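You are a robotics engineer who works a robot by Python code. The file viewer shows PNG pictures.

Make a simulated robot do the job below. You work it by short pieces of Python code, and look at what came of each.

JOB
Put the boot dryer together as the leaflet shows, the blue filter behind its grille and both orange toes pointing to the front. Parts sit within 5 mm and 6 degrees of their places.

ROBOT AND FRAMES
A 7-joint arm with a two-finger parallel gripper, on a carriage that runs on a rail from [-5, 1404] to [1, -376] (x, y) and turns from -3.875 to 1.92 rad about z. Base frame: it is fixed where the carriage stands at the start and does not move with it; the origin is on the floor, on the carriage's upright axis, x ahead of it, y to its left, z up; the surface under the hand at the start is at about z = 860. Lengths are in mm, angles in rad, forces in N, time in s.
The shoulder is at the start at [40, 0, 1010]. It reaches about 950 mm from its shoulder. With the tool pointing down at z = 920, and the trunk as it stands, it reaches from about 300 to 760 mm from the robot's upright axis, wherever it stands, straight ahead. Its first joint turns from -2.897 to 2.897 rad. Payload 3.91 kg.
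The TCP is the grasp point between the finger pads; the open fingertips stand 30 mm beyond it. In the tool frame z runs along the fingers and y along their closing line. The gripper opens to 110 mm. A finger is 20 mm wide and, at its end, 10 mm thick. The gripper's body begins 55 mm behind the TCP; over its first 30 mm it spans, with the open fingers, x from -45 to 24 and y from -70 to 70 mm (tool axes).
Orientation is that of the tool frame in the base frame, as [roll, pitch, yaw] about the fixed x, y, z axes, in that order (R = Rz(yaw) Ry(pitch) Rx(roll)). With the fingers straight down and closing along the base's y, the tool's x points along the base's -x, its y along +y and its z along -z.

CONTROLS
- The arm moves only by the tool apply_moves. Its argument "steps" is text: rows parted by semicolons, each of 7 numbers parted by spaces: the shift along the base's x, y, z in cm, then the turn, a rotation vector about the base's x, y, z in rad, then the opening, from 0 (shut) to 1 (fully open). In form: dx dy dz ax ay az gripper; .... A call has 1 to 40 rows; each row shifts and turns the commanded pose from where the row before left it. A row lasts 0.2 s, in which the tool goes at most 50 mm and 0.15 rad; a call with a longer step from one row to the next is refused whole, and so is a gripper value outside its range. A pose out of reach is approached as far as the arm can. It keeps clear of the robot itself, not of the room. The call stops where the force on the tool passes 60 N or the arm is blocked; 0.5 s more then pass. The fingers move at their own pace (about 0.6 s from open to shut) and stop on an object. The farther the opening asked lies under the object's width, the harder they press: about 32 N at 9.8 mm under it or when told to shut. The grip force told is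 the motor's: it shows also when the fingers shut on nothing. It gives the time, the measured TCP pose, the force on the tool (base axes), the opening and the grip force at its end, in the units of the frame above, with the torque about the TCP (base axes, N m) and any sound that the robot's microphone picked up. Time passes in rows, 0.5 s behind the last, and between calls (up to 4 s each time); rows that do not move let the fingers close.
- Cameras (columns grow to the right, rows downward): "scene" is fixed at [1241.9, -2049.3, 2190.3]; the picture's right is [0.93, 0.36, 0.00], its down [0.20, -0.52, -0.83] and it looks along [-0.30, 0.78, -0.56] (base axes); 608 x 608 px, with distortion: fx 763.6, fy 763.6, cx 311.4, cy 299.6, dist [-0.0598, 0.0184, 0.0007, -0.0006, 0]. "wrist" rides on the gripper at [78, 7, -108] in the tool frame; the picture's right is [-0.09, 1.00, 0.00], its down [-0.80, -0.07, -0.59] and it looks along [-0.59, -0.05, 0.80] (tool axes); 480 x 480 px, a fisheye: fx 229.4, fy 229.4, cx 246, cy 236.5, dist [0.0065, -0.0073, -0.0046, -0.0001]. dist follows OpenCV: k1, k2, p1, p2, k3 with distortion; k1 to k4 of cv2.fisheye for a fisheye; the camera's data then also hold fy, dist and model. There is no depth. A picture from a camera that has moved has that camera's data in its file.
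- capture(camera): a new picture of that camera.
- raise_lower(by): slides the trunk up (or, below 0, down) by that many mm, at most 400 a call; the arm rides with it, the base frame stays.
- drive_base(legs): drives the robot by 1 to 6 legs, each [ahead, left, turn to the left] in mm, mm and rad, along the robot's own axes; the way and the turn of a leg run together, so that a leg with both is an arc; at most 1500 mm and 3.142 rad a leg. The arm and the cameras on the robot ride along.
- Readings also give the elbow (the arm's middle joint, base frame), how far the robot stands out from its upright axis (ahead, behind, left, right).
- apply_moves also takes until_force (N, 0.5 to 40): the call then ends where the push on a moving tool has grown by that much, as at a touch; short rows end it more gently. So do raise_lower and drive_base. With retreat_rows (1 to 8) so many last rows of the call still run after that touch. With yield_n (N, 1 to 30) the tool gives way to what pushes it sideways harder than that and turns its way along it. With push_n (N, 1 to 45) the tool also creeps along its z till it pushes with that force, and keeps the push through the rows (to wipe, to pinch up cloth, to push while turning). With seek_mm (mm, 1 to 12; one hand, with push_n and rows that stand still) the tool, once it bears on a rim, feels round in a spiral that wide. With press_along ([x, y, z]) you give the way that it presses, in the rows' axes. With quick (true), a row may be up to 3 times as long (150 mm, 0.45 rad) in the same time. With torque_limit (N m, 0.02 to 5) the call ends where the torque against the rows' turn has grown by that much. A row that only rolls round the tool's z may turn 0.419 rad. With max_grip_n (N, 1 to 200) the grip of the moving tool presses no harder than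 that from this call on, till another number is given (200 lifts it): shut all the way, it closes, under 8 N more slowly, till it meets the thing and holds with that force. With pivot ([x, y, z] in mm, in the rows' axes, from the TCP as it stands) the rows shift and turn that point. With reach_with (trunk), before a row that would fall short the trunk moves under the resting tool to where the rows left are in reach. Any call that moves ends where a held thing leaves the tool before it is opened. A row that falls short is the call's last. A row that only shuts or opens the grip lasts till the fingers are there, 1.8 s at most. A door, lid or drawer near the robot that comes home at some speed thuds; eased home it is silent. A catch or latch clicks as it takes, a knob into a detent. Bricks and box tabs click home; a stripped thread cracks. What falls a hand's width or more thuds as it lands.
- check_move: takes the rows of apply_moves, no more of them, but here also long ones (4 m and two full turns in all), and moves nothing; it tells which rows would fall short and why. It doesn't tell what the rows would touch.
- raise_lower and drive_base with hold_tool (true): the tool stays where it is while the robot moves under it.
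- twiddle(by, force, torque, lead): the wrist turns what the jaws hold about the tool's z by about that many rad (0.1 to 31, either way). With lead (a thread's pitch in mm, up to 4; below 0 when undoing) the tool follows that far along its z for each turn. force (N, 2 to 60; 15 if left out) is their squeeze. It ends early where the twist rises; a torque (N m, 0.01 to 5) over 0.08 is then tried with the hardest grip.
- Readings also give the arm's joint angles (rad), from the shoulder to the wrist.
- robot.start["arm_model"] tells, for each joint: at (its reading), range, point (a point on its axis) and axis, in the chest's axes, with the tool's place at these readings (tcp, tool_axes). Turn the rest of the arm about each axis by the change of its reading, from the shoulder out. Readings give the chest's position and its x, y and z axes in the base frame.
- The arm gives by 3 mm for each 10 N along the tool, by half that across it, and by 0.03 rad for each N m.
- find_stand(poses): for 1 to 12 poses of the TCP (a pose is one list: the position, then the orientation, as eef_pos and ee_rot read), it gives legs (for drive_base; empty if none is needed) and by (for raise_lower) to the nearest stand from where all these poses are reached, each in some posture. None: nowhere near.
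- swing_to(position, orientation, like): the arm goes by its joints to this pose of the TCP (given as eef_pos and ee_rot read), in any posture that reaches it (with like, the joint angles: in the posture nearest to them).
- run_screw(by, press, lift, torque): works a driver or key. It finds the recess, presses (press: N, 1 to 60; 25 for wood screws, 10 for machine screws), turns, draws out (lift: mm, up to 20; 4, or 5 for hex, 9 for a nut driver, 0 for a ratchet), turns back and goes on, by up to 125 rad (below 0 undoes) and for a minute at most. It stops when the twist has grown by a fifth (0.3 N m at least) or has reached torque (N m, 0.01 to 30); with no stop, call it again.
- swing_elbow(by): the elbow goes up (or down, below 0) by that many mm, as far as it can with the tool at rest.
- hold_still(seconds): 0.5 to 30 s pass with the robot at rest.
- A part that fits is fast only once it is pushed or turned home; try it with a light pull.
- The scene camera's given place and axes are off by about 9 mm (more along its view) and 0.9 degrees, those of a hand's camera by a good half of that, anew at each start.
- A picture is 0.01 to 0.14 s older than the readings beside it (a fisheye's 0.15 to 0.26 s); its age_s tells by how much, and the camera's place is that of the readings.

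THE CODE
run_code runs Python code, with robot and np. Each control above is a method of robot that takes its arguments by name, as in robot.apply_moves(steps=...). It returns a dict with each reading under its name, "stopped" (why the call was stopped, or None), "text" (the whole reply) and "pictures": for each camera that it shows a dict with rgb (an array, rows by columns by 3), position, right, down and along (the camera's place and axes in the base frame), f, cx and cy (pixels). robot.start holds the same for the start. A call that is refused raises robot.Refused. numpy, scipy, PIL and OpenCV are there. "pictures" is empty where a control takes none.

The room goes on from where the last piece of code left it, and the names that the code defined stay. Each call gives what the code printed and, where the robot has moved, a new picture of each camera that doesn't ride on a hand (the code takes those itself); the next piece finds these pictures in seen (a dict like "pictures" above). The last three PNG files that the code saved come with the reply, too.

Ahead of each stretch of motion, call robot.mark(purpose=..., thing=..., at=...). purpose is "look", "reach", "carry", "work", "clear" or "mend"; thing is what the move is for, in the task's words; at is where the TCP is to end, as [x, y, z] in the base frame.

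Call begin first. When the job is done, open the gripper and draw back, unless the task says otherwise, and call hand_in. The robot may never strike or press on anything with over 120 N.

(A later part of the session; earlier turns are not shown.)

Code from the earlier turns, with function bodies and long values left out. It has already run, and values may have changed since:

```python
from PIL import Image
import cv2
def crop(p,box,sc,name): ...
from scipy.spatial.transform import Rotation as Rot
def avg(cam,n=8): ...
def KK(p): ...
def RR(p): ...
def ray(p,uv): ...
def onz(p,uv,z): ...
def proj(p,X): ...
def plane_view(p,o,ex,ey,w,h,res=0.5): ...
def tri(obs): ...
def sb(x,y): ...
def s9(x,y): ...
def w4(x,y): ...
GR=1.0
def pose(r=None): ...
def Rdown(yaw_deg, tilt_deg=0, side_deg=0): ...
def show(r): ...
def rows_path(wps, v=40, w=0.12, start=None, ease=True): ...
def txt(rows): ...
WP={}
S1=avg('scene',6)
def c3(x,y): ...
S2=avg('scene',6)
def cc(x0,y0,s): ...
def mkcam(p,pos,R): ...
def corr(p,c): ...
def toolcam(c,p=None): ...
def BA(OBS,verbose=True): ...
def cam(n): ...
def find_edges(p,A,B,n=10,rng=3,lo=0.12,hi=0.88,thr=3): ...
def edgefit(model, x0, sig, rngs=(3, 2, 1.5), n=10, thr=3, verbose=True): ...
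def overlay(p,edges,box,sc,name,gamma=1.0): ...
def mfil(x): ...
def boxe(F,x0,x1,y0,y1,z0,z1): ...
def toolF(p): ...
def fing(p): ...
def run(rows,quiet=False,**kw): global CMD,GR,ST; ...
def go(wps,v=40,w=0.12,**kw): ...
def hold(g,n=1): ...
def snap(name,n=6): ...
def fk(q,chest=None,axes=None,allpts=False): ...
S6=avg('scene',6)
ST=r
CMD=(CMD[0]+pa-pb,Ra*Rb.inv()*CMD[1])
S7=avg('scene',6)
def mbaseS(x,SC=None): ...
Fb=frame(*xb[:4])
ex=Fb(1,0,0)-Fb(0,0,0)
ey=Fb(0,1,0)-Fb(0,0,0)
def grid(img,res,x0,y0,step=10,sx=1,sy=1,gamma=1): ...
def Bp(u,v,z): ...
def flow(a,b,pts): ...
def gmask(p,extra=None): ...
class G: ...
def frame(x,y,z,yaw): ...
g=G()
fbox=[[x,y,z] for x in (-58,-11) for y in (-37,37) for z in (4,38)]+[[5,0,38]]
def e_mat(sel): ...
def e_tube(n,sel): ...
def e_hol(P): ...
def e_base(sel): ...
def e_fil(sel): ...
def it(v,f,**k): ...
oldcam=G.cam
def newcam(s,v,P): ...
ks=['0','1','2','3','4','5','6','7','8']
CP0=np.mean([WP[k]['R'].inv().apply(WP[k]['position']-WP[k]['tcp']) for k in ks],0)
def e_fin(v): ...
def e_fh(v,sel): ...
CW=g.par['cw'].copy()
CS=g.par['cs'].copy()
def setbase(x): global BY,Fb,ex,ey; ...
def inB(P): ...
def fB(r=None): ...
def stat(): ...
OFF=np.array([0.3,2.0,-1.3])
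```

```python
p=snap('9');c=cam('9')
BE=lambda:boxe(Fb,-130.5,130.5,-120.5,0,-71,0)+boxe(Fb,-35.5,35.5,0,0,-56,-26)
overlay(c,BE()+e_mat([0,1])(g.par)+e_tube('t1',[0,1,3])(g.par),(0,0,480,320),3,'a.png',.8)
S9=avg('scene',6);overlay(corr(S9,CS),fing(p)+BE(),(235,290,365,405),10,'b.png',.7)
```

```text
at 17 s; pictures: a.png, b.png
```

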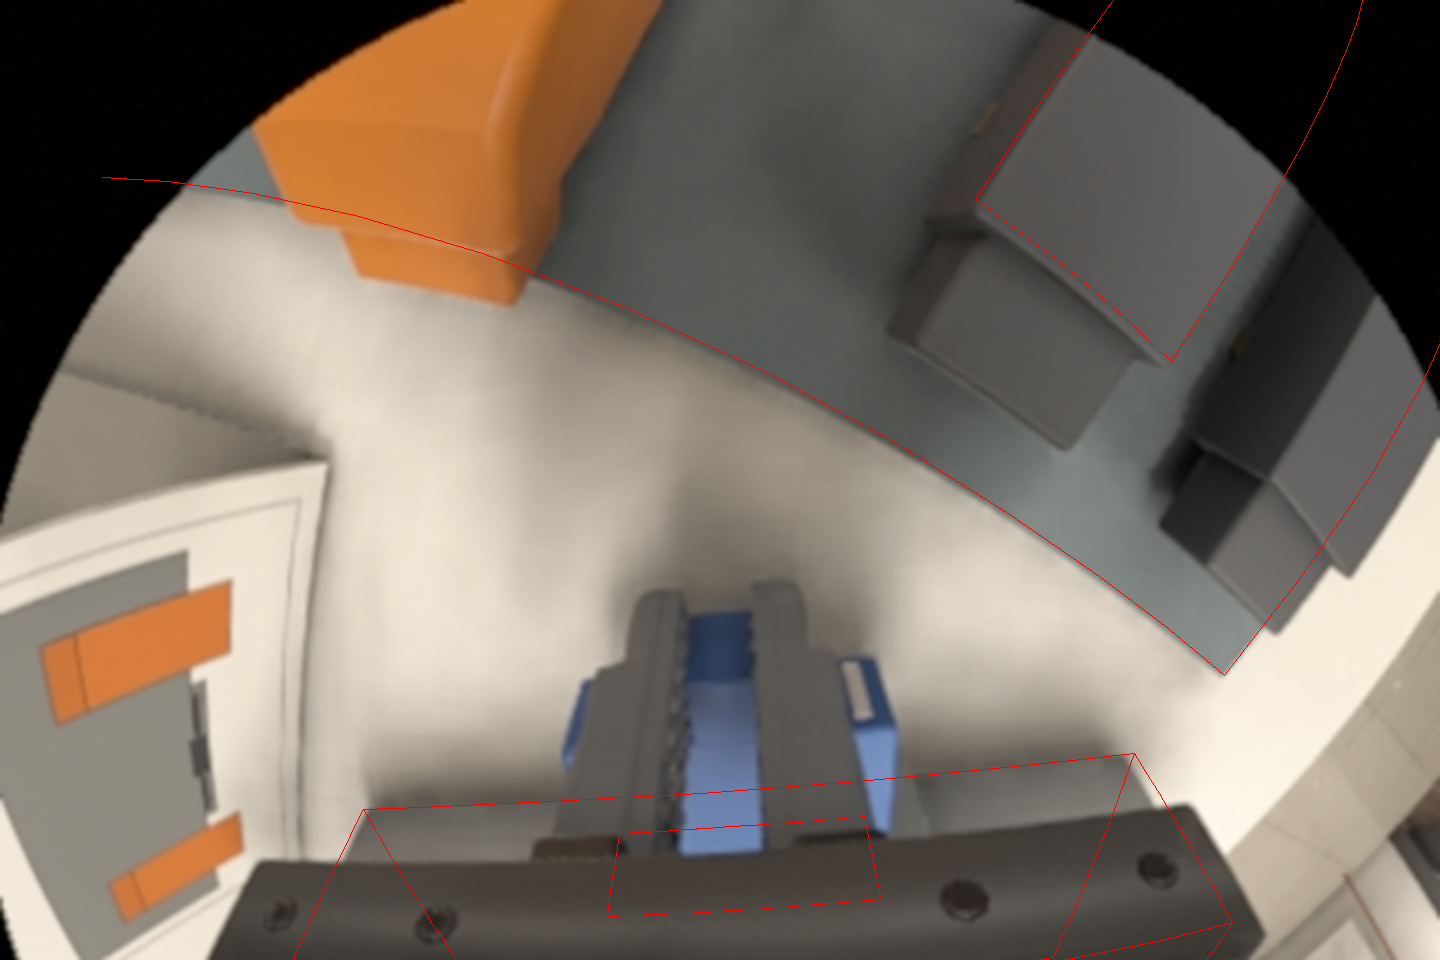

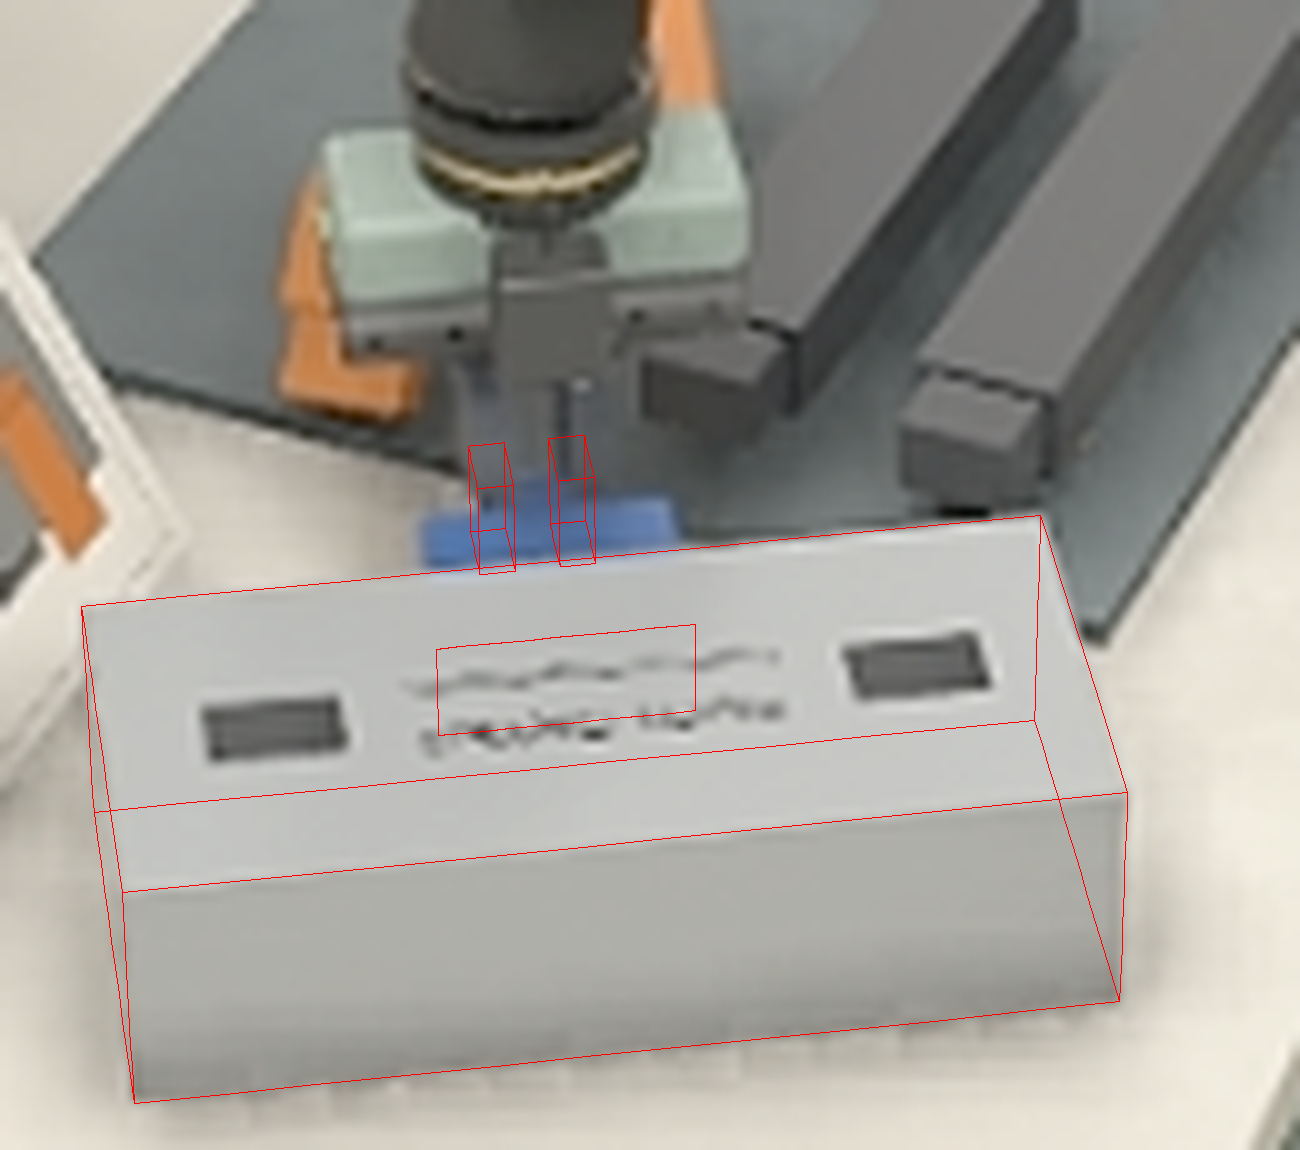

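```python
def addview(v,extra=None,sig=(.8,.8,.8,.002,.002,.002)):
    WP[v]['pre']=False;WP[v]['mask']=gmask(WP[v],extra);g.add('v'+v,np.zeros(6),list(sig))
def vis_pose(v):
    c=g.cam(v,g.par);T=toolcam(g.par['cw']);R=Rot.from_matrix(RR(c))*Rot.from_matrix(RR(T)).inv();return c['position']-R.apply(T['position']),R
addview('9',fbox)
it('9',e_mat([0]));it('9',e_tube('t1',[1,3]),thr=1.2);it('9',e_tube('t2',[1,3]),thr=1.2);it('9',e_base([6,7]))
for rng in (3,1.5):
    g.extract(rng,only=['9']);print(g.solve())
g.rep(['cw','v7','v8c','v9','base','mat','fh'])
setbase(g.par['base'])
for v in ('7','8c','9'):
    P,R=vis_pose(v);print(v,inB(P),inB(WP[v]['tcp']),inB(WP[v]['cmd'][0]),inB(fk(WP[v]['st']['joint angles'],[0.6,-361.2,1010.2])[0]),np.degrees(R.as_euler('xyz')))
g.draw('9',(90,200,410,300),4.5,'a.png')
```

```text
(np.float64(233.7647009442431), 1296)
(np.float64(229.18353530515628), 1296)
cw [ 2.717 -2.184 10.105 -0.004  0.013  0.004] +- [0.2   0.382 0.607 0.002 0.003 0.001]
v7 [ 0.063  0.106  0.014 -0.     0.    -0.   ] +- [0.4   0.419 0.426 0.001 0.001 0.001]
v8c [-0.809 -0.089  0.467 -0.001 -0.001 -0.   ] +- [0.38  0.409 0.399 0.001 0.001 0.001]
v9 [-0.193 -0.598 -0.898  0.001 -0.     0.001] +- [0.477 0.482 0.556 0.002 0.002 0.002]
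base [ 623.912 -524.875  933.468   29.509  262.347  120.617   71.135   85.408  -60.187   36.739   24.336] +- [0.495 0.646 0.82  0.18  0.869 0.865 5.    0.463 0.84  0.766 1.145]
mat [ 573.63  -186.874  864.895   -2.78   362.383  453.051] +- [0.572 0.679 0.9   0.097 0.667 0.901]
fh [-13.268   0.002   5.819  -0.242   0.063] +- [0.369 0.116 0.719 0.336 0.309]
7 [ 156.5   95.2 1000.3] [156.2  94.3 999.8] [157.2  96.1 998.8] [ 154.9   94.4 1001. ] [-179.91    -0.117  118.799]
8c [ 83.4  77.7 971.6] [ 83.2  77.7 971.9] [ 85.5  79.2 970. ] [ 83.1  78.2 972.4] [-179.969   -0.084  118.739]
9 [  1.   71.  914.9] [ -0.4  69.7 915.2] [  1.   70.7 911.7] [ -0.5  70.3 915.4] [179.92   -0.124 119.263]
at 17 s; pictures: a.png
```

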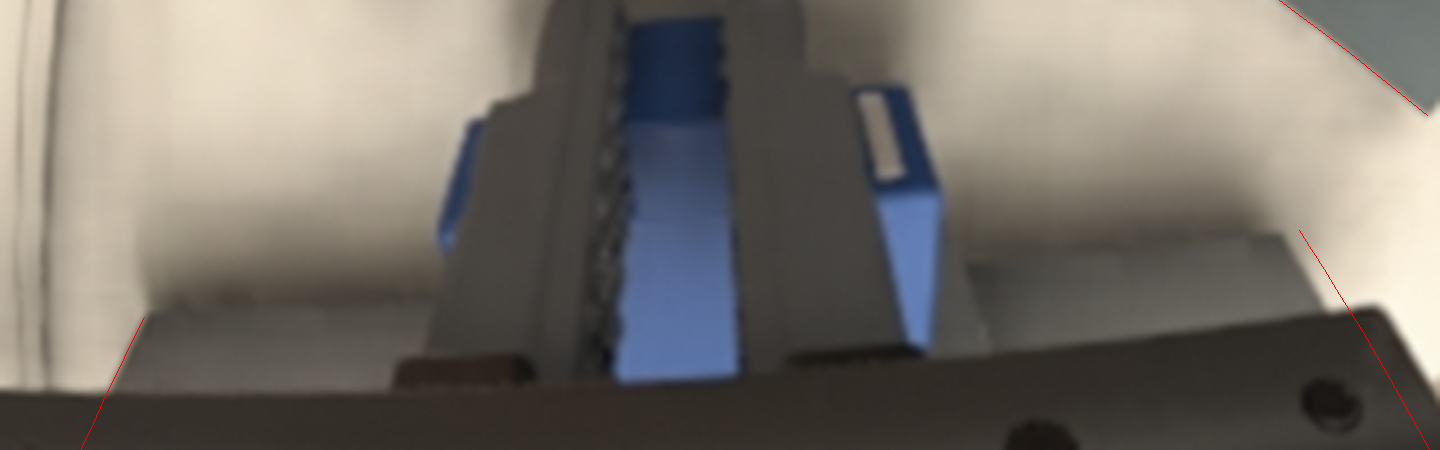

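```python
def onv(c,uv,v=0):
    d=ray(c,uv);o=np.array(c['position']);t=(v-(o-Fb(0,0,0))@ey)/(d@ey);return np.array([inB(q) for q in o+d*t[:,None]])
k=cc(90,200,4.5)
for v in (0,-2): print(onv(cam('9'),[k(148,314),k(113,388),k(1283,238),k(1318,305),k(968,262),k(990,345)],v))
A=grid(plane_view(cam('9'),Bp(-150,0,890),ex,[0,0,-1],300,50,0.2),0.2,-150,890,sy=-1)
A.save('a.png')
g.prior['base'][4:6]=[260,120];g.sig['base'][4:6]=0.4
g.solve()
for rng in (5,3,1.5):
    g.extract(rng,only=['9']);print(g.solve())
g.rep(['cw','v7','v8c','v9','base','mat','fh'])
setbase(g.par['base'])
for v in ('7','8c','9'):
    P,R=vis_pose(v);print(v,inB(P),inB(WP[v]['tcp']),inB(WP[v]['cmd'][0]),np.degrees(R.as_euler('xyz')))
g.draw('9',(0,0,480,320),3,'b.png')
```

```text
[[-129.1    0.   861.9]
 [-128.8    0.   885. ]
 [ 125.3   -0.   864.5]
 [ 124.    -0.   885.5]
 [  53.2   -0.   861.7]
 [  52.7    0.   885. ]]
[[-131.1   -2.   859.8]
 [-130.7   -2.   883.2]
 [ 126.9   -2.   862.4]
 [ 125.6   -2.   883.7]
 [  53.8   -2.   859.5]
 [  53.3   -2.   883.2]]
(np.float64(237.9335085060877), 1298)
(np.float64(234.26534359425307), 1297)
(np.float64(230.26501932979366), 1297)
cw [ 2.618 -2.115 10.154 -0.005  0.012  0.004] +- [0.2   0.381 0.601 0.002 0.003 0.001]
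v7 [ 0.237  0.179 -0.129 -0.     0.001 -0.   ] +- [0.394 0.419 0.425 0.001 0.001 0.001]
v8c [-0.499 -0.093  0.37  -0.001 -0.001 -0.   ] +- [0.368 0.409 0.398 0.001 0.001 0.001]
v9 [ 0.327 -0.656 -1.113  0.001  0.     0.001] +- [0.45  0.479 0.552 0.002 0.002 0.002]
base [ 623.579 -526.097  932.977   29.172  260.039  120.145   70.97    84.966  -59.83    36.561   24.38 ] +- [0.485 0.566 0.802 0.174 0.359 0.364 5.    0.43  0.741 0.764 1.147]
mat [ 573.902 -186.455  865.316   -2.773  362.323  452.987] +- [0.547 0.644 0.89  0.097 0.597 0.849]
fh [-13.63    0.006   6.35   -0.178   0.171] +- [0.36  0.116 0.709 0.338 0.309]
7 [ 157.    97.  1000.4] [156.5  96.1 999.8] [157.5  97.9 998.8] [-179.945   -0.117  118.817]
8c [ 84.2  79.2 971.7] [ 83.7  79.  971.9] [ 85.9  80.6 970. ] [-179.999   -0.092  118.748]
9 [  2.1  72.  915.1] [  0.1  70.6 915.2] [  1.5  71.6 911.7] [179.892  -0.12  119.302]
at 17 s; pictures: a.png, b.png
```

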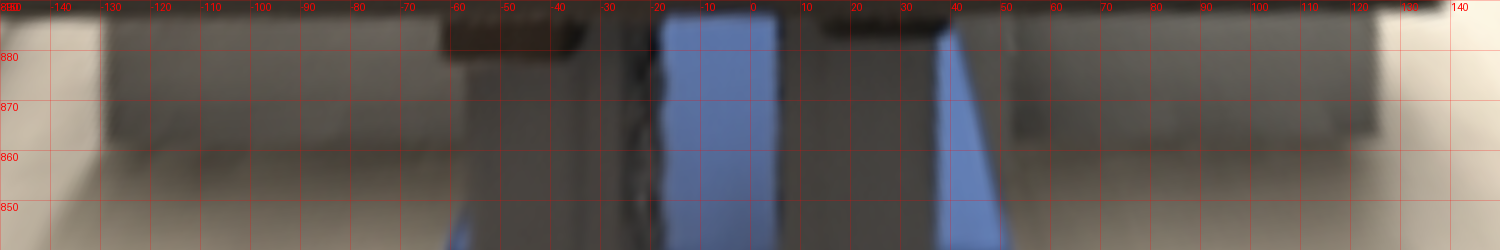

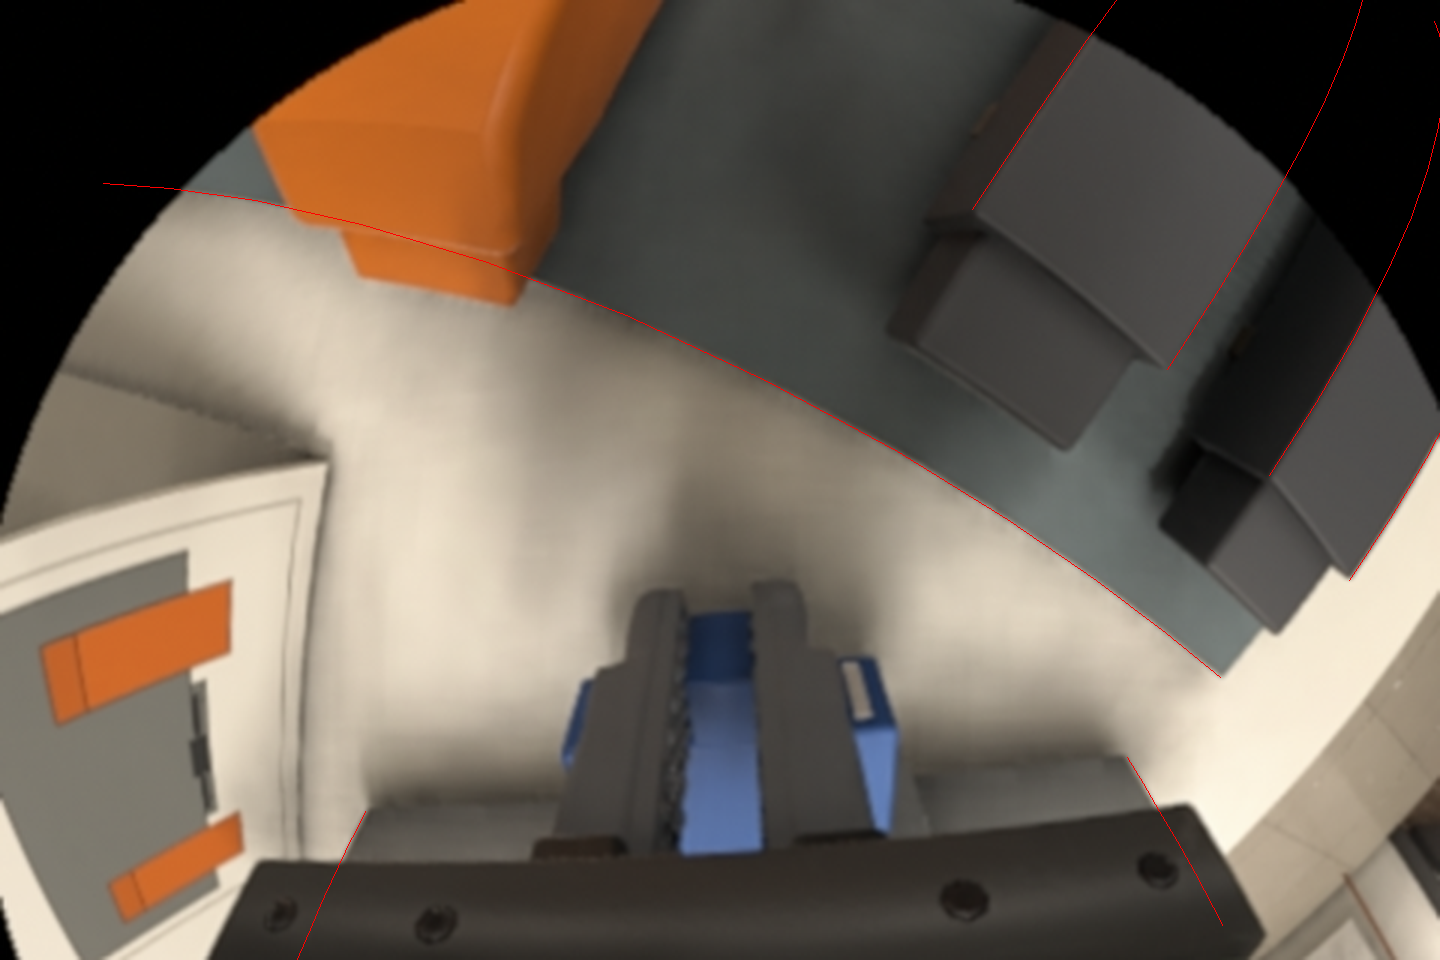

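```python
RB=Rdown(BY+90.1)
robot.mark(purpose='carry',thing='blue filter',at=Bp(0,13,913).tolist())
r=go([(Bp(-0.5,62,910.5),RB,0),(Bp(-0.5,48,910.5),RB,0)],v=4,until_force=4)
stat()
```

```text
{'stopped': "stopped in row 7: the force on the tool changed by as much as was asked; the commanded pose now lies on the row's line, as far along as the tool got", 'time_s': 18.4, 'eef_pos': [593.4, -477.2, 912.1], 'ee_rot': [3.141, -0.002, 2.074], 'ft_force': [0.4, 0.3, -0.6], 'ft_torque': [0.0, -0.02, 0.05], 'gripper_width': 12.6, 'finger_force': 31.8, 'joint angles': [0.25, 0.62, 0.082, 1.578, -0.056, 0.946, 0.899], 'elbow': [285.7, -422.2, 1295.0]}
["joints allow a turn about the tool's z of: [2.793, -4.538]", 'trunk travel left (down, up): [-455.0, 135.0]', 'robot x, y, heading: [1.1, -360.0, -0.016]', 'chest position: [0.8, -360.7, 1009.7]', "stopped in row 7: the force on the tool changed by as much as was asked; the commanded pose now lies on the row's line, as far along as the tool got"]
meas-cmd [-6.3  7.2  1.6] [ 0.12  0.03 -0.44]
inB [ -2.5  57.4 912.1] cmd [ -2.5  57.4 912.1] F (array([ 0.5,  0.1, -0.6]), array([-0.01, -0.02,  0.05])) rpy [179.97  -0.11 118.83]
at 18 s; pictures: scene
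```

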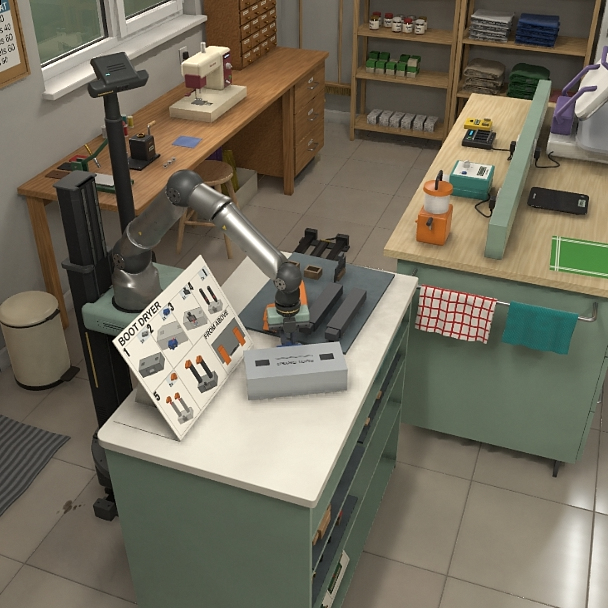

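```python
CMD=(Bp(-0.5,57.4,910.5),RB)
p=snap('10');addview('10',fbox)
it('10',e_mat([0]));it('10',e_tube('t1',[1,3]),thr=1.2);it('10',e_tube('t2',[1,3]),thr=1.2);it('10',e_base([6,7]))
for rng in (4,2,1.5):
    g.extract(rng,only=['10']);print(g.solve())
g.rep(['cw','v9','v10','base','mat','fh'])
for v in ('9','10'):
    P,R=vis_pose(v);print(v,inB(P),inB(WP[v]['tcp']),inB(WP[v]['cmd'][0]),np.degrees(R.as_euler('xyz')))
g.draw('10',(90,180,410,300),4.5,'a.png',.7)
overlay(toolcam(CW,p),e_fh(None,[8,9,10,11,12,13])(g.par),(170,170,320,300),7,'b.png',.7)
```

```text
(np.float64(240.79766396664138), 1322)
(np.float64(231.77596374014433), 1320)
(np.float64(231.77893959067794), 1320)
cw [ 2.613 -2.105 10.123 -0.004  0.012  0.004] +- [0.198 0.38  0.597 0.002 0.003 0.001]
v9 [ 0.304 -0.558 -1.044  0.001  0.     0.001] +- [0.434 0.454 0.541 0.002 0.002 0.001]
v10 [ 0.118 -0.358 -0.286  0.    -0.     0.001] +- [0.488 0.603 0.703 0.002 0.002 0.002]
base [ 623.691 -526.44   932.87    29.134  260.003  120.152   70.951   84.97   -59.801   36.563   24.395] +- [0.46  0.495 0.799 0.168 0.356 0.364 4.999 0.43  0.741 0.765 1.147]
mat [ 573.856 -186.546  865.342   -2.741  362.393  453.017] +- [0.536 0.598 0.877 0.092 0.589 0.841]
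fh [-13.699   0.006   6.455  -0.171   0.19 ] +- [0.356 0.116 0.704 0.338 0.308]
9 [  2.1  71.9 915.1] [  0.1  70.6 915.2] [  1.5  71.6 911.7] [179.895  -0.12  119.302]
10 [ -1.8  56.4 910.3] [ -2.5  57.4 912.1] [ -0.5  57.4 910.5] [-179.987   -0.125  118.934]
at 18 s; pictures: a.png, b.png
```

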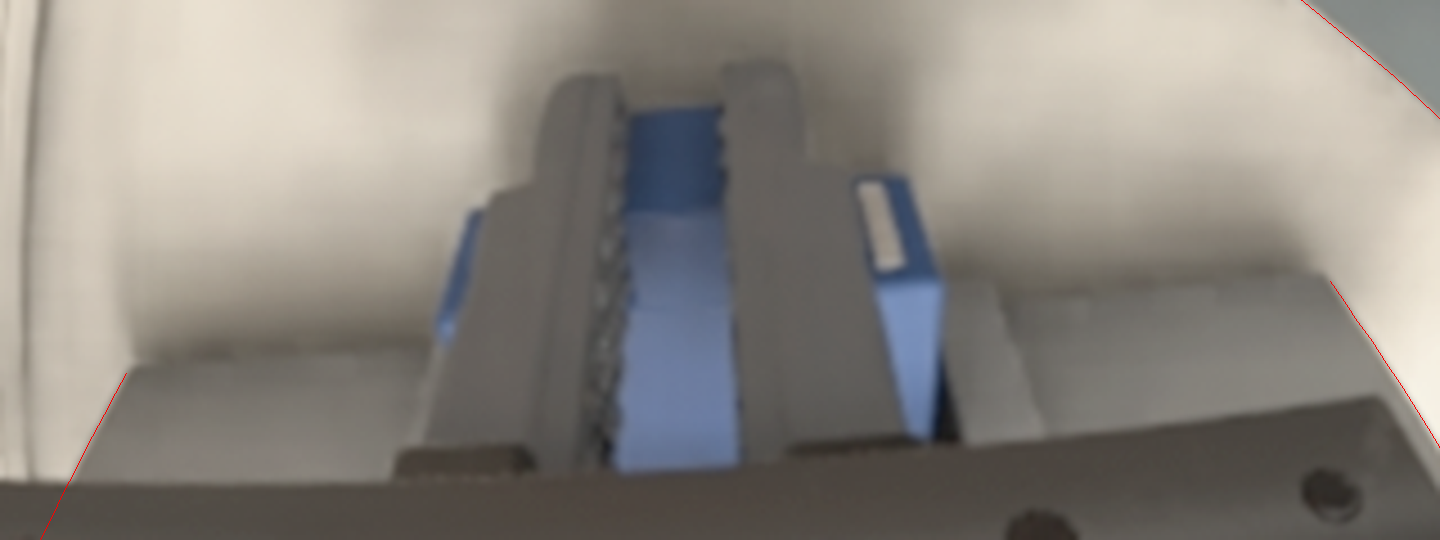

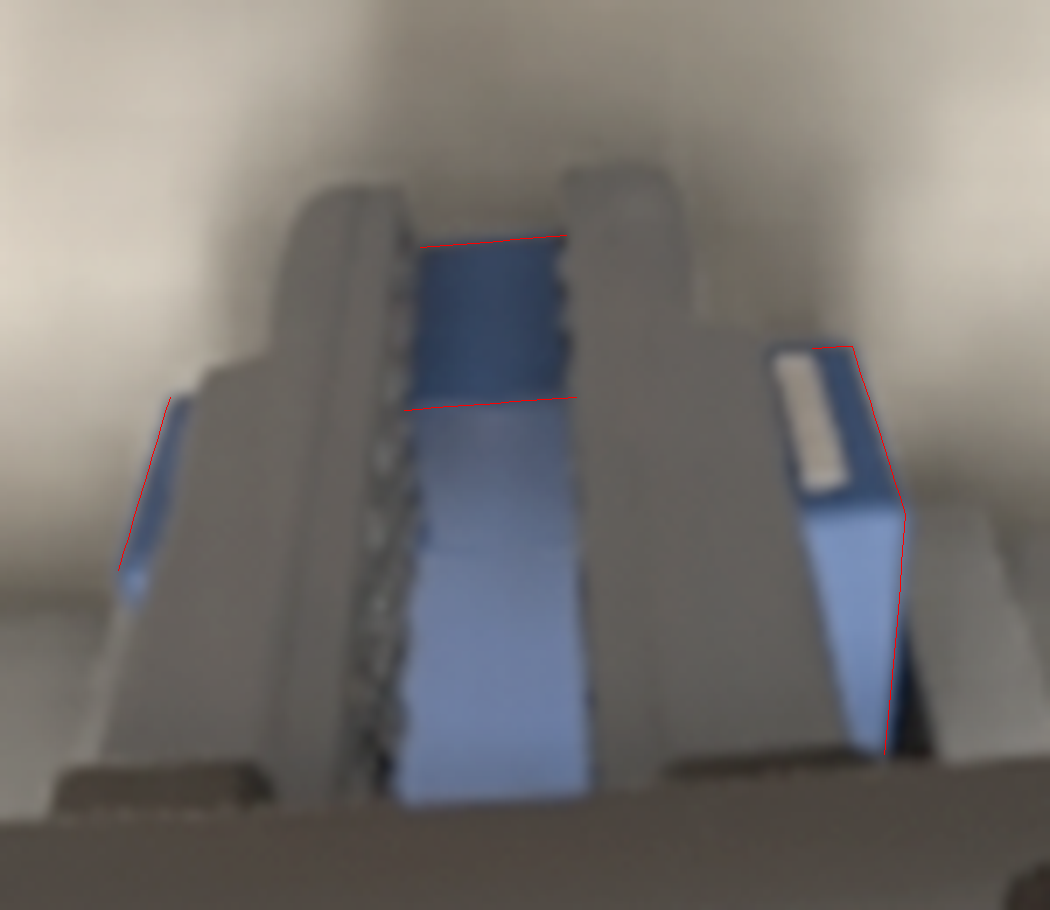

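```python
import re
def run(rows,quiet=False,**kw):
    global ST,GR,CMD
    rows=np.array(rows,float)
    r=robot.apply_moves(steps=txt(rows),**kw);ST=r
    p,R=CMD;m=re.search(r'row (\d+)',r['stopped'] or '');k=int(m.group(1)) if m else len(rows)
    for i,q in enumerate(rows[:k]):
        f=1.
        if m and i==k-1 and np.linalg.norm(q[:3])>1e-6: f=float(np.clip((pose()[0]-p)@q[:3]/(10*q[:3]@q[:3]),-1,1))
        p=p+f*q[:3]*10;R=Rot.from_rotvec(max(f,0)*q[3:6])*R;GR=float(q[6])
    CMD=(p,R)
    if not quiet: show(r)
    print('meas-cmd',(pose()[0]-p).round(1),np.degrees((pose()[1]*R.inv()).as_rotvec()).round(2))
    if 'push_n' in kw or 'yield_n' in kw: CMD=pose()
    return r
def line(P,step,gr=None,R=None):
    d=np.array(P)-CMD[0];n=max(1,int(np.ceil(np.linalg.norm(d)/step)));dr=np.zeros(3) if R is None else (R*CMD[1].inv()).as_rotvec()
    return [list(d/n/10)+list(dr/n)+[GR if gr is None else gr]]*n
def rel(u,v,z,n=1,gr=None): return [list((u*ex+v*ey+np.array([0,0,z]))/n/10)+[0,0,0,GR if gr is None else gr]]*n
r=run(rel(2,1,2,2)+rel(0,-12,0,4),until_force=4);stat()
```

```text
{'stopped': None, 'time_s': 20.0, 'eef_pos': [601.2, -485.5, 914.5], 'ee_rot': [-3.141, -0.003, 2.072], 'ft_force': [-1.5, -0.2, -1.1], 'ft_torque': [0.03, 0.05, -0.06], 'gripper_width': 12.6, 'finger_force': 31.5, 'joint angles': [0.258, 0.641, 0.079, 1.536, -0.054, 0.969, 0.89], 'elbow': [291.7, -425.5, 1293.6]}
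["joints allow a turn about the tool's z of: [2.793, -4.538]", 'trunk travel left (down, up): [-455.0, 135.0]', 'robot x, y, heading: [1.1, -360.0, -0.016]', 'chest position: [0.8, -360.8, 1009.7]']
meas-cmd [-1.1 -0.6  2. ] [ 0.13  0.11 -0.56]
inB [  0.2  46.4 914.5] cmd [  1.5  46.4 912.5] F (array([-1.4,  0.6, -1.1]), array([ 0.05,  0.03, -0.06])) rpy [-179.97   -0.17  118.72]
at 20 s; pictures: scene
```

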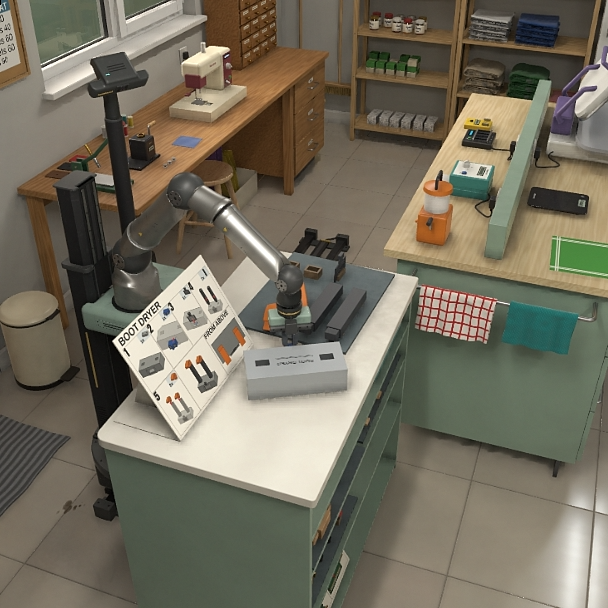

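```python
r=run(rel(-0.5,-4,-0.5,1)+rel(0,-30.5,0,7),until_force=5);stat()
p=snap('11');crop(p,(90,150,410,300),4.5,'a.png')
```

```text
{'stopped': None, 'time_s': 21.9, 'eef_pos': [615.7, -516.2, 913.2], 'ee_rot': [3.141, -0.002, 2.077], 'ft_force': [-1.8, 3.5, 0.5], 'ft_torque': [-0.08, -0.05, 0.05], 'gripper_width': 12.6, 'finger_force': 32.0, 'joint angles': [0.295, 0.693, 0.072, 1.442, -0.052, 1.011, 0.838], 'elbow': [300.9, -441.7, 1277.5]}
["joints allow a turn about the tool's z of: [2.793, -4.363]", 'trunk travel left (down, up): [-455.0, 135.0]', 'robot x, y, heading: [1.1, -360.0, -0.016]', 'chest position: [0.7, -360.4, 1009.7]']
meas-cmd [-3.  -1.   1.2] [ 0.12  0.03 -0.27]
inB [ -2.1  12.5 913.2] cmd [  1.   11.9 912. ] F (array([0.1, 3.9, 0.5]), array([-0.09, -0.  ,  0.05])) rpy [179.97  -0.11 119.  ]
at 22 s; pictures: scene, a.png
```

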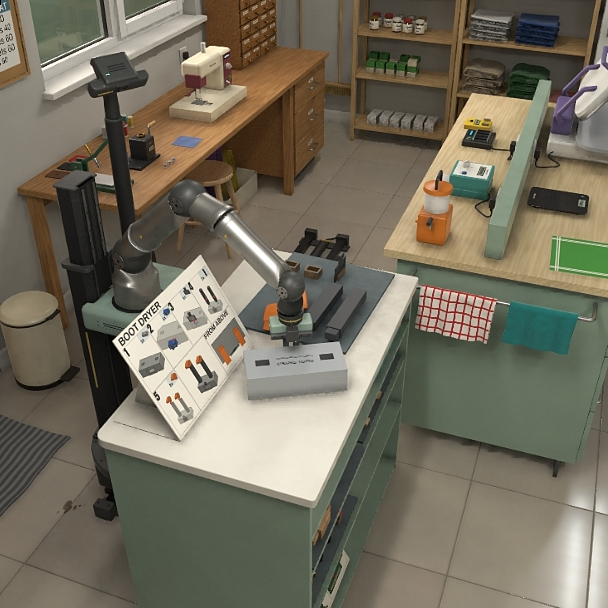

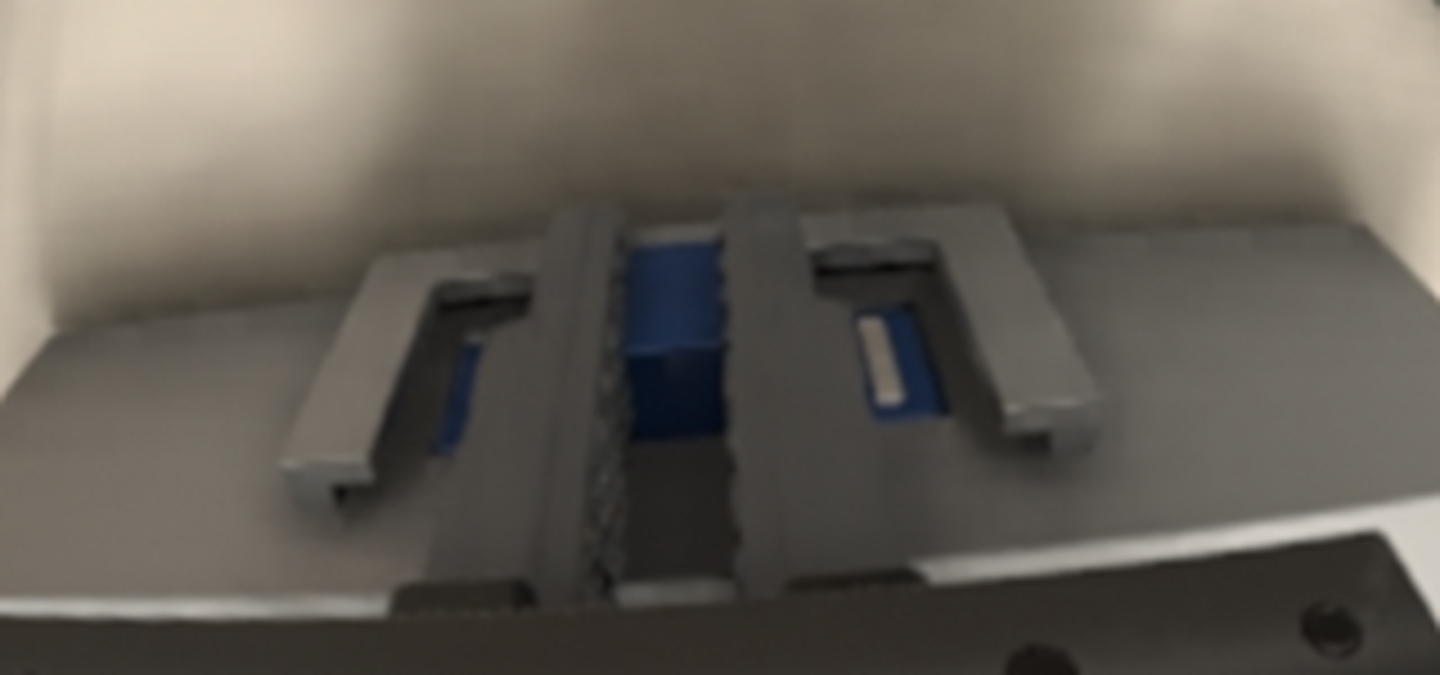

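```python
p=snap('11')
robot.mark(purpose='work',thing='blue filter',at=Bp(0,18,915).tolist())
r=run(hold(0.22,1),quiet=True)
r=go([(Bp(1,31,913),Rdown(BY+90,-10),0.22),(Bp(1,39,913.5),Rdown(BY+90,-20),0.0)],v=10,w=0.09);stat()
p=snap('12');crop(p,(90,100,410,300),4.5,'a.png')
```

```text
meas-cmd [-3.1 -1.   1.1] [ 0.12  0.03 -0.27]
{'stopped': None, 'time_s': 24.6, 'eef_pos': [603.7, -492.7, 916.1], 'ee_rot': [-3.141, 0.351, 2.076], 'ft_force': [-0.3, 0.1, -0.7], 'ft_torque': [-0.02, 0.01, 0.0], 'gripper_width': 0.1, 'finger_force': 25.3, 'joint angles': [0.017, 0.564, -0.133, 1.712, -0.335, 0.682, 1.168], 'elbow': [276.6, -374.5, 1311.4]}
["joints allow a turn about the tool's z of: [2.793, -4.712]", 'trunk travel left (down, up): [-455.0, 135.0]', 'robot x, y, heading: [1.1, -360.0, -0.016]', 'chest position: [0.8, -360.5, 1009.7]']
meas-cmd [-1.7 -1.1  2.6] [-0.11 -0.03 -0.24]
inB [ -1.1  38.9 916.1] cmd [  1.   39.  913.5] F (array([-0.2,  0.2, -0.7]), array([-0.01,  0.02,  0.  ])) rpy [-179.97   20.11  118.95]
at 25 s; pictures: scene, a.png
```

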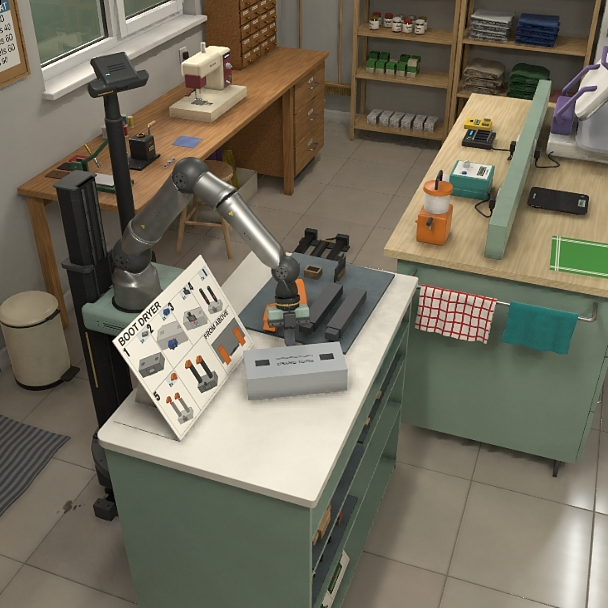

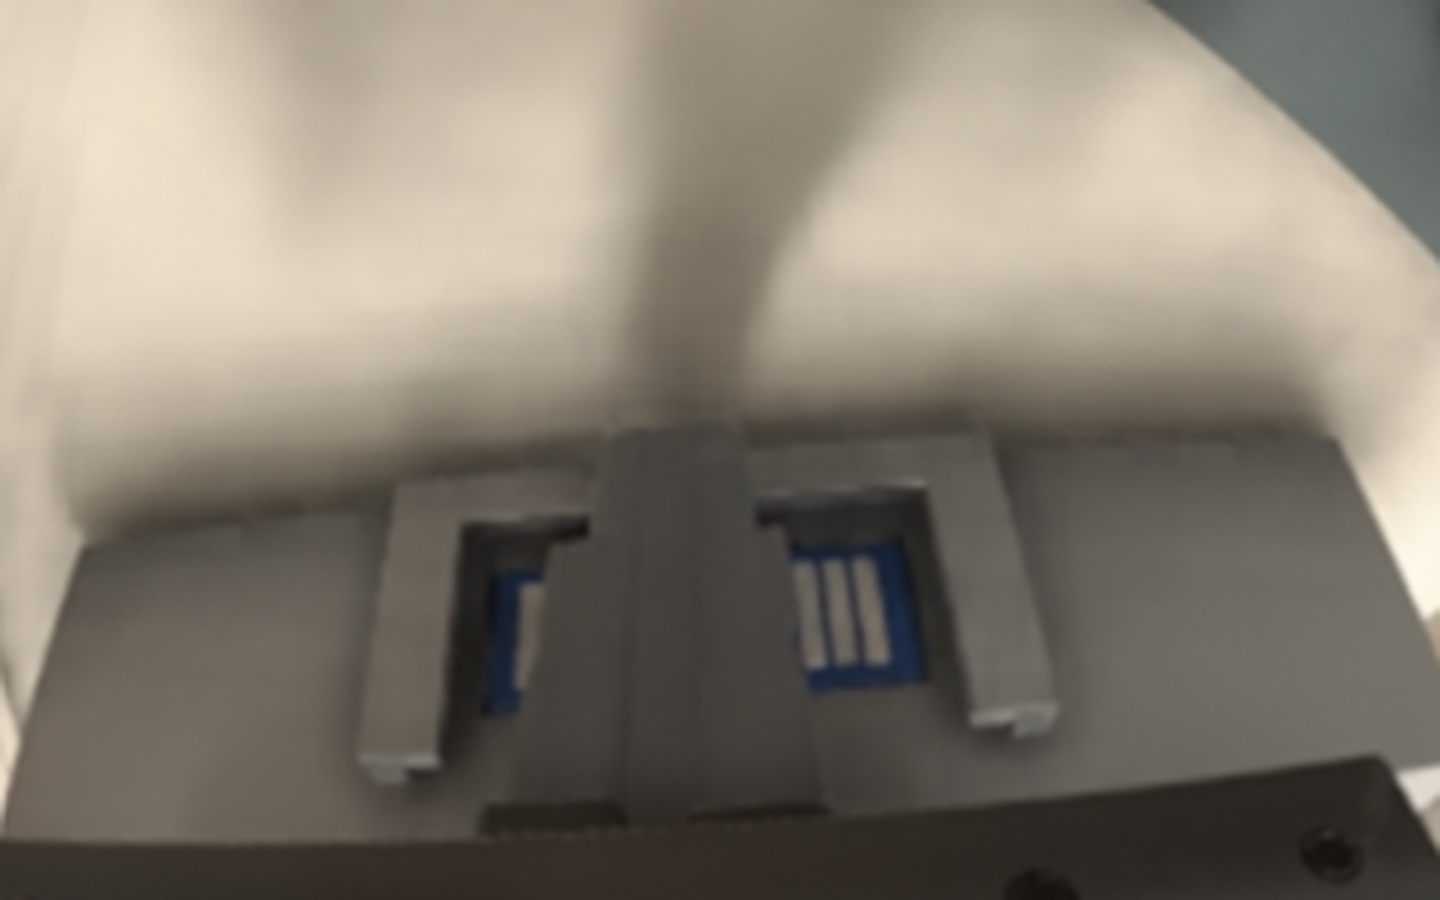

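```python
p=snap('12')
r=run(rel(0.5,-14,0,4)+rel(0,-11,0,6),until_force=5);stat()
p=snap('13');crop(p,(90,100,410,300),4.5,'a.png')
```

```text
{'stopped': "stopped in row 9: the force on the tool changed by as much as was asked; the commanded pose now lies on the row's line, as far along as the tool got", 'time_s': 27.0, 'eef_pos': [614.0, -510.3, 914.6], 'ee_rot': [3.141, 0.346, 2.077], 'ft_force': [-1.4, 0.1, -1.6], 'ft_torque': [0.02, 0.01, 0.04], 'gripper_width': 0.1, 'finger_force': 25.0, 'joint angles': [0.054, 0.592, -0.124, 1.663, -0.316, 0.695, 1.124], 'elbow': [283.1, -381.9, 1304.2]}
["joints allow a turn about the tool's z of: [2.793, -4.712]", 'trunk travel left (down, up): [-455.0, 135.0]', 'robot x, y, heading: [1.1, -360.0, -0.016]', 'chest position: [0.8, -360.7, 1009.7]', "stopped in row 9: the force on the tool changed by as much as was asked; the commanded pose now lies on the row's line, as far along as the tool got"]
meas-cmd [-1.9 -1.1  1.1] [ 0.17  0.06 -0.16]
inB [ -0.7  18.5 914.6] cmd [  1.5  18.5 913.5] F (array([-1.2,  0.8, -1.6]), array([ 0.02, -0.  ,  0.04])) rpy [179.97  19.82 119.  ]
at 27 s; pictures: scene, a.png
```

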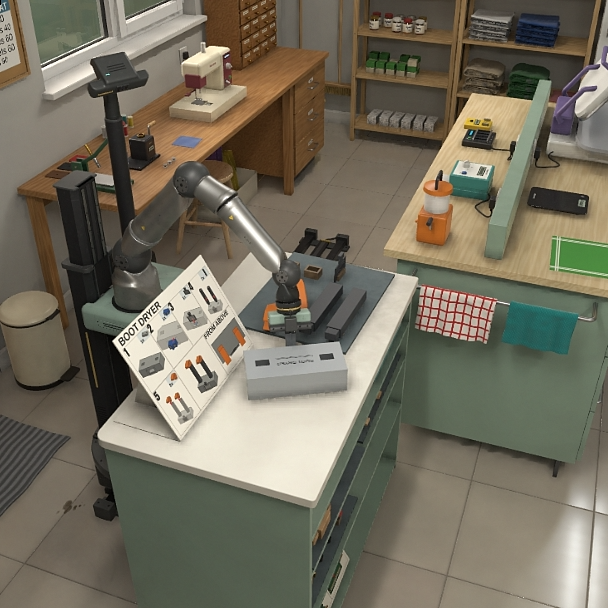

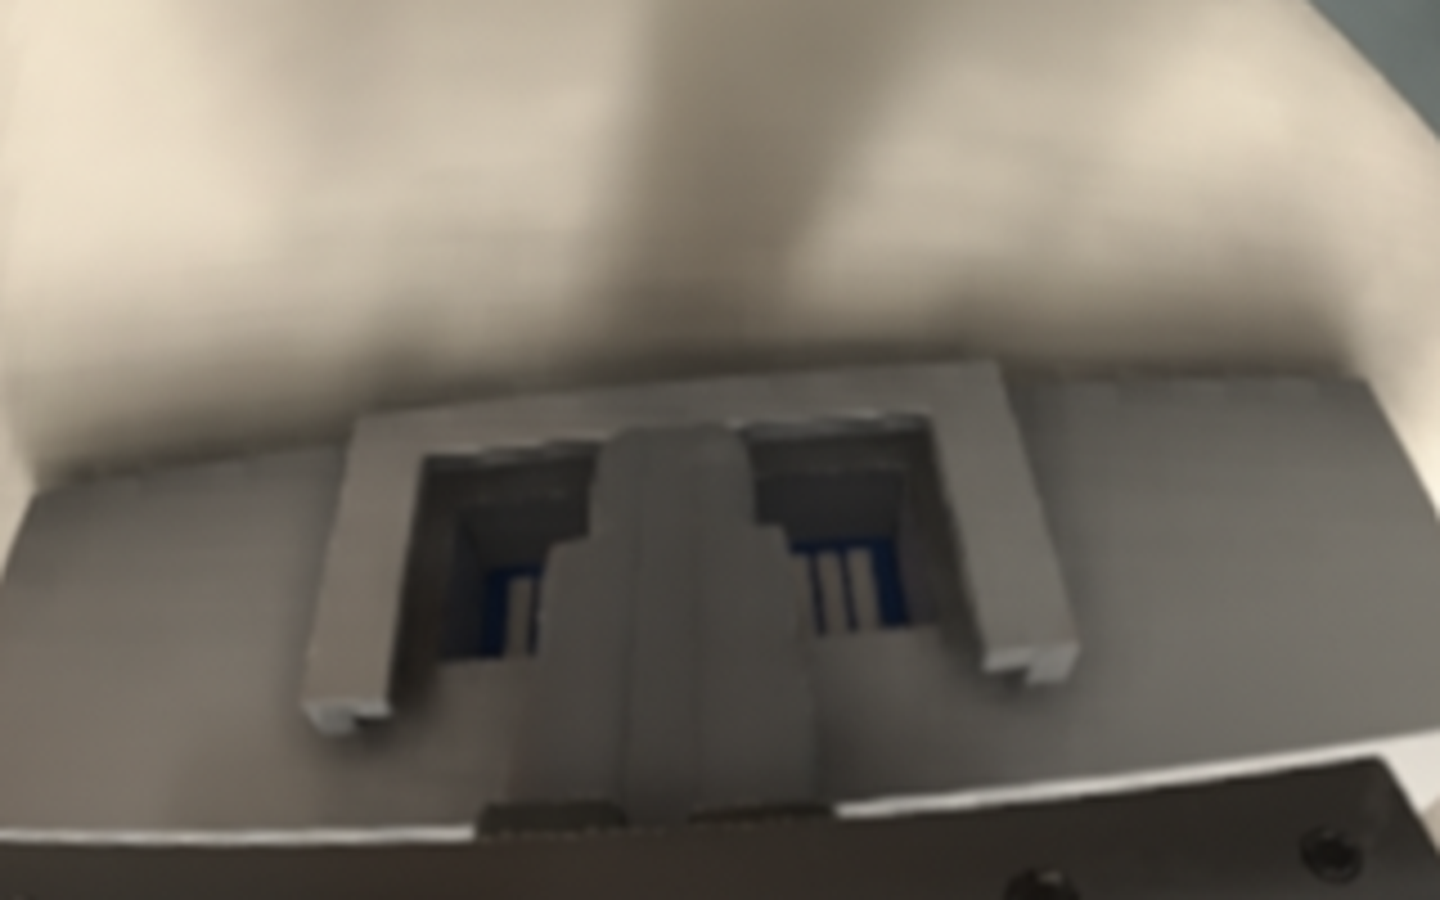

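```python
p=snap('13')
g.add('rail',[53,39,7.5,917,872,862],[3,3,3,4,4,4])  # outer, inner, front v, top z, sill z, bottom z
def e_rail(sel):
    def f(P):
        b=P['base'];F=frame(b[0],b[1],0,b[3]);o,i,v,zt,zs,zb=P['rail'];E=[]
        for s in (-1,1): E+=[(F(s*o,v,zb),F(s*o,v,zt)),(F(s*i,v,zs),F(s*i,v,zt)),(F(s*o,v,zt),F(s*i,v,zt))]
        E+=[(F(-o,v,zb),F(o,v,zb)),(F(-35,0,b[2]-P['pock'][0]),F(-22,0,b[2]-P['pock'][0])),(F(35,0,b[2]-P['pock'][0]),F(22,0,b[2]-P['pock'][0]))]
        return [E[k] for k in sel]
    return f
def gmask(p,extra=None):
    m=np.zeros((480,480),np.uint8);T=toolcam(CW);h=p['gw']/2
    cv2.fillPoly(m,[np.int32([[62,320],[82,283],[170,285],[240,281],[320,274],[402,263],[430,310],[430,480],[40,480]])],1)
    for s in (-1,1):
        P=[[x,s*y,z] for x in (-11,11) for y,z in ((h-1,31),(h+13,31),(h+17,0),(h+18,-55),(h-1,-55))]
        cv2.fillConvexPoly(m,cv2.convexHull(np.int32(proj(T,P))),1)
    if extra is not None: cv2.fillConvexPoly(m,cv2.convexHull(np.int32(proj(T,extra))),1)
    yy,xx=np.mgrid[:480,:480];m[np.hypot(xx-246,yy-236.5)>246]=1
    return m
for v in ('11','12','13'):
    addview(v);it(v,e_rail(range(9)),thr=1.5);it(v,e_base([2,6,7]));it(v,e_mat([0]))
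for rng in (4,2.5,1.5):
    g.extract(rng,only=['11','12','13']);print(g.solve())
g.rep(['cw','v11','v12','v13','base','mat','rail','pock']);CW=g.par['cw'].copy();CS=g.par['cs'].copy();setbase(g.par['base'])
for v in ('9','10','11','12','13'):
    P,R=vis_pose(v);print(v,inB(P),inB(WP[v]['tcp']),inB(WP[v]['cmd'][0]),np.degrees(R.as_euler('xyz')))
g.draw('13',(90,150,410,300),4.5,'a.png',.7)
zt=g.par['rail'][3]
Image.fromarray(np.vstack([grid(plane_view(g.cam(v,g.par),Bp(-65,15,zt),ex,-ey,130,25,0.09),0.09,-65,15,step=5,sy=-1,gamma=.7) for v in ('11','12','13')])).save('b.png')
overlay(WP['6'],[],(70,120,170,240),10,'c.png',.6)
```

```text
(np.float64(320.5307600503021), 1688)
(np.float64(310.71370439230134), 1692)
(np.float64(294.05703569392125), 1688)
cw [ 2.598 -2.256 10.496 -0.005  0.011  0.004] +- [0.179 0.356 0.551 0.002 0.003 0.001]
v11 [ 0.379 -0.92  -0.035  0.001 -0.002  0.002] +- [0.35  0.381 0.355 0.002 0.001 0.001]
v12 [-1.153  0.667  0.593 -0.    -0.     0.   ] +- [0.351 0.42  0.349 0.002 0.001 0.001]
v13 [-0.186 -0.966 -0.164  0.001 -0.001 -0.001] +- [0.349 0.399 0.348 0.002 0.001 0.001]
base [ 623.487 -526.435  933.213   29.308  259.748  120.159   70.953   84.939  -59.947   36.552   24.348] +- [0.315 0.383 0.631 0.089 0.348 0.363 4.999 0.43  0.738 0.767 1.152]
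mat [ 574.145 -186.578  864.499   -2.691  362.966  453.846] +- [0.516 0.536 0.739 0.085 0.551 0.797]
rail [ 51.888  38.999   9.401 918.296 872.025 865.027] +- [0.16  0.124 0.289 0.654 3.999 0.723]
pock [25.7] +- [0.179]
9 [  2.5  71.9 915.3] [  0.5  70.9 915.2] [  1.9  71.9 911.7] [179.902  -0.106 119.338]
10 [ -1.5  56.4 910.4] [ -2.1  57.7 912.1] [ -0.1  57.7 910.5] [-179.974   -0.104  118.989]
11 [ -0.1  13.5 913.8] [ -1.8  12.7 913.2] [  1.3  12.1 912. ] [179.881  -0.275 118.946]
12 [ -0.6  37.7 915.3] [ -0.7  39.1 916.1] [  1.3  39.2 913.5] [179.962  20.192 118.945]
13 [  0.6  19.5 914.9] [ -0.4  18.7 914.6] [  1.8  18.7 913.5] [179.977  19.927 118.995]
at 27 s; pictures: a.png, b.png, c.png
```

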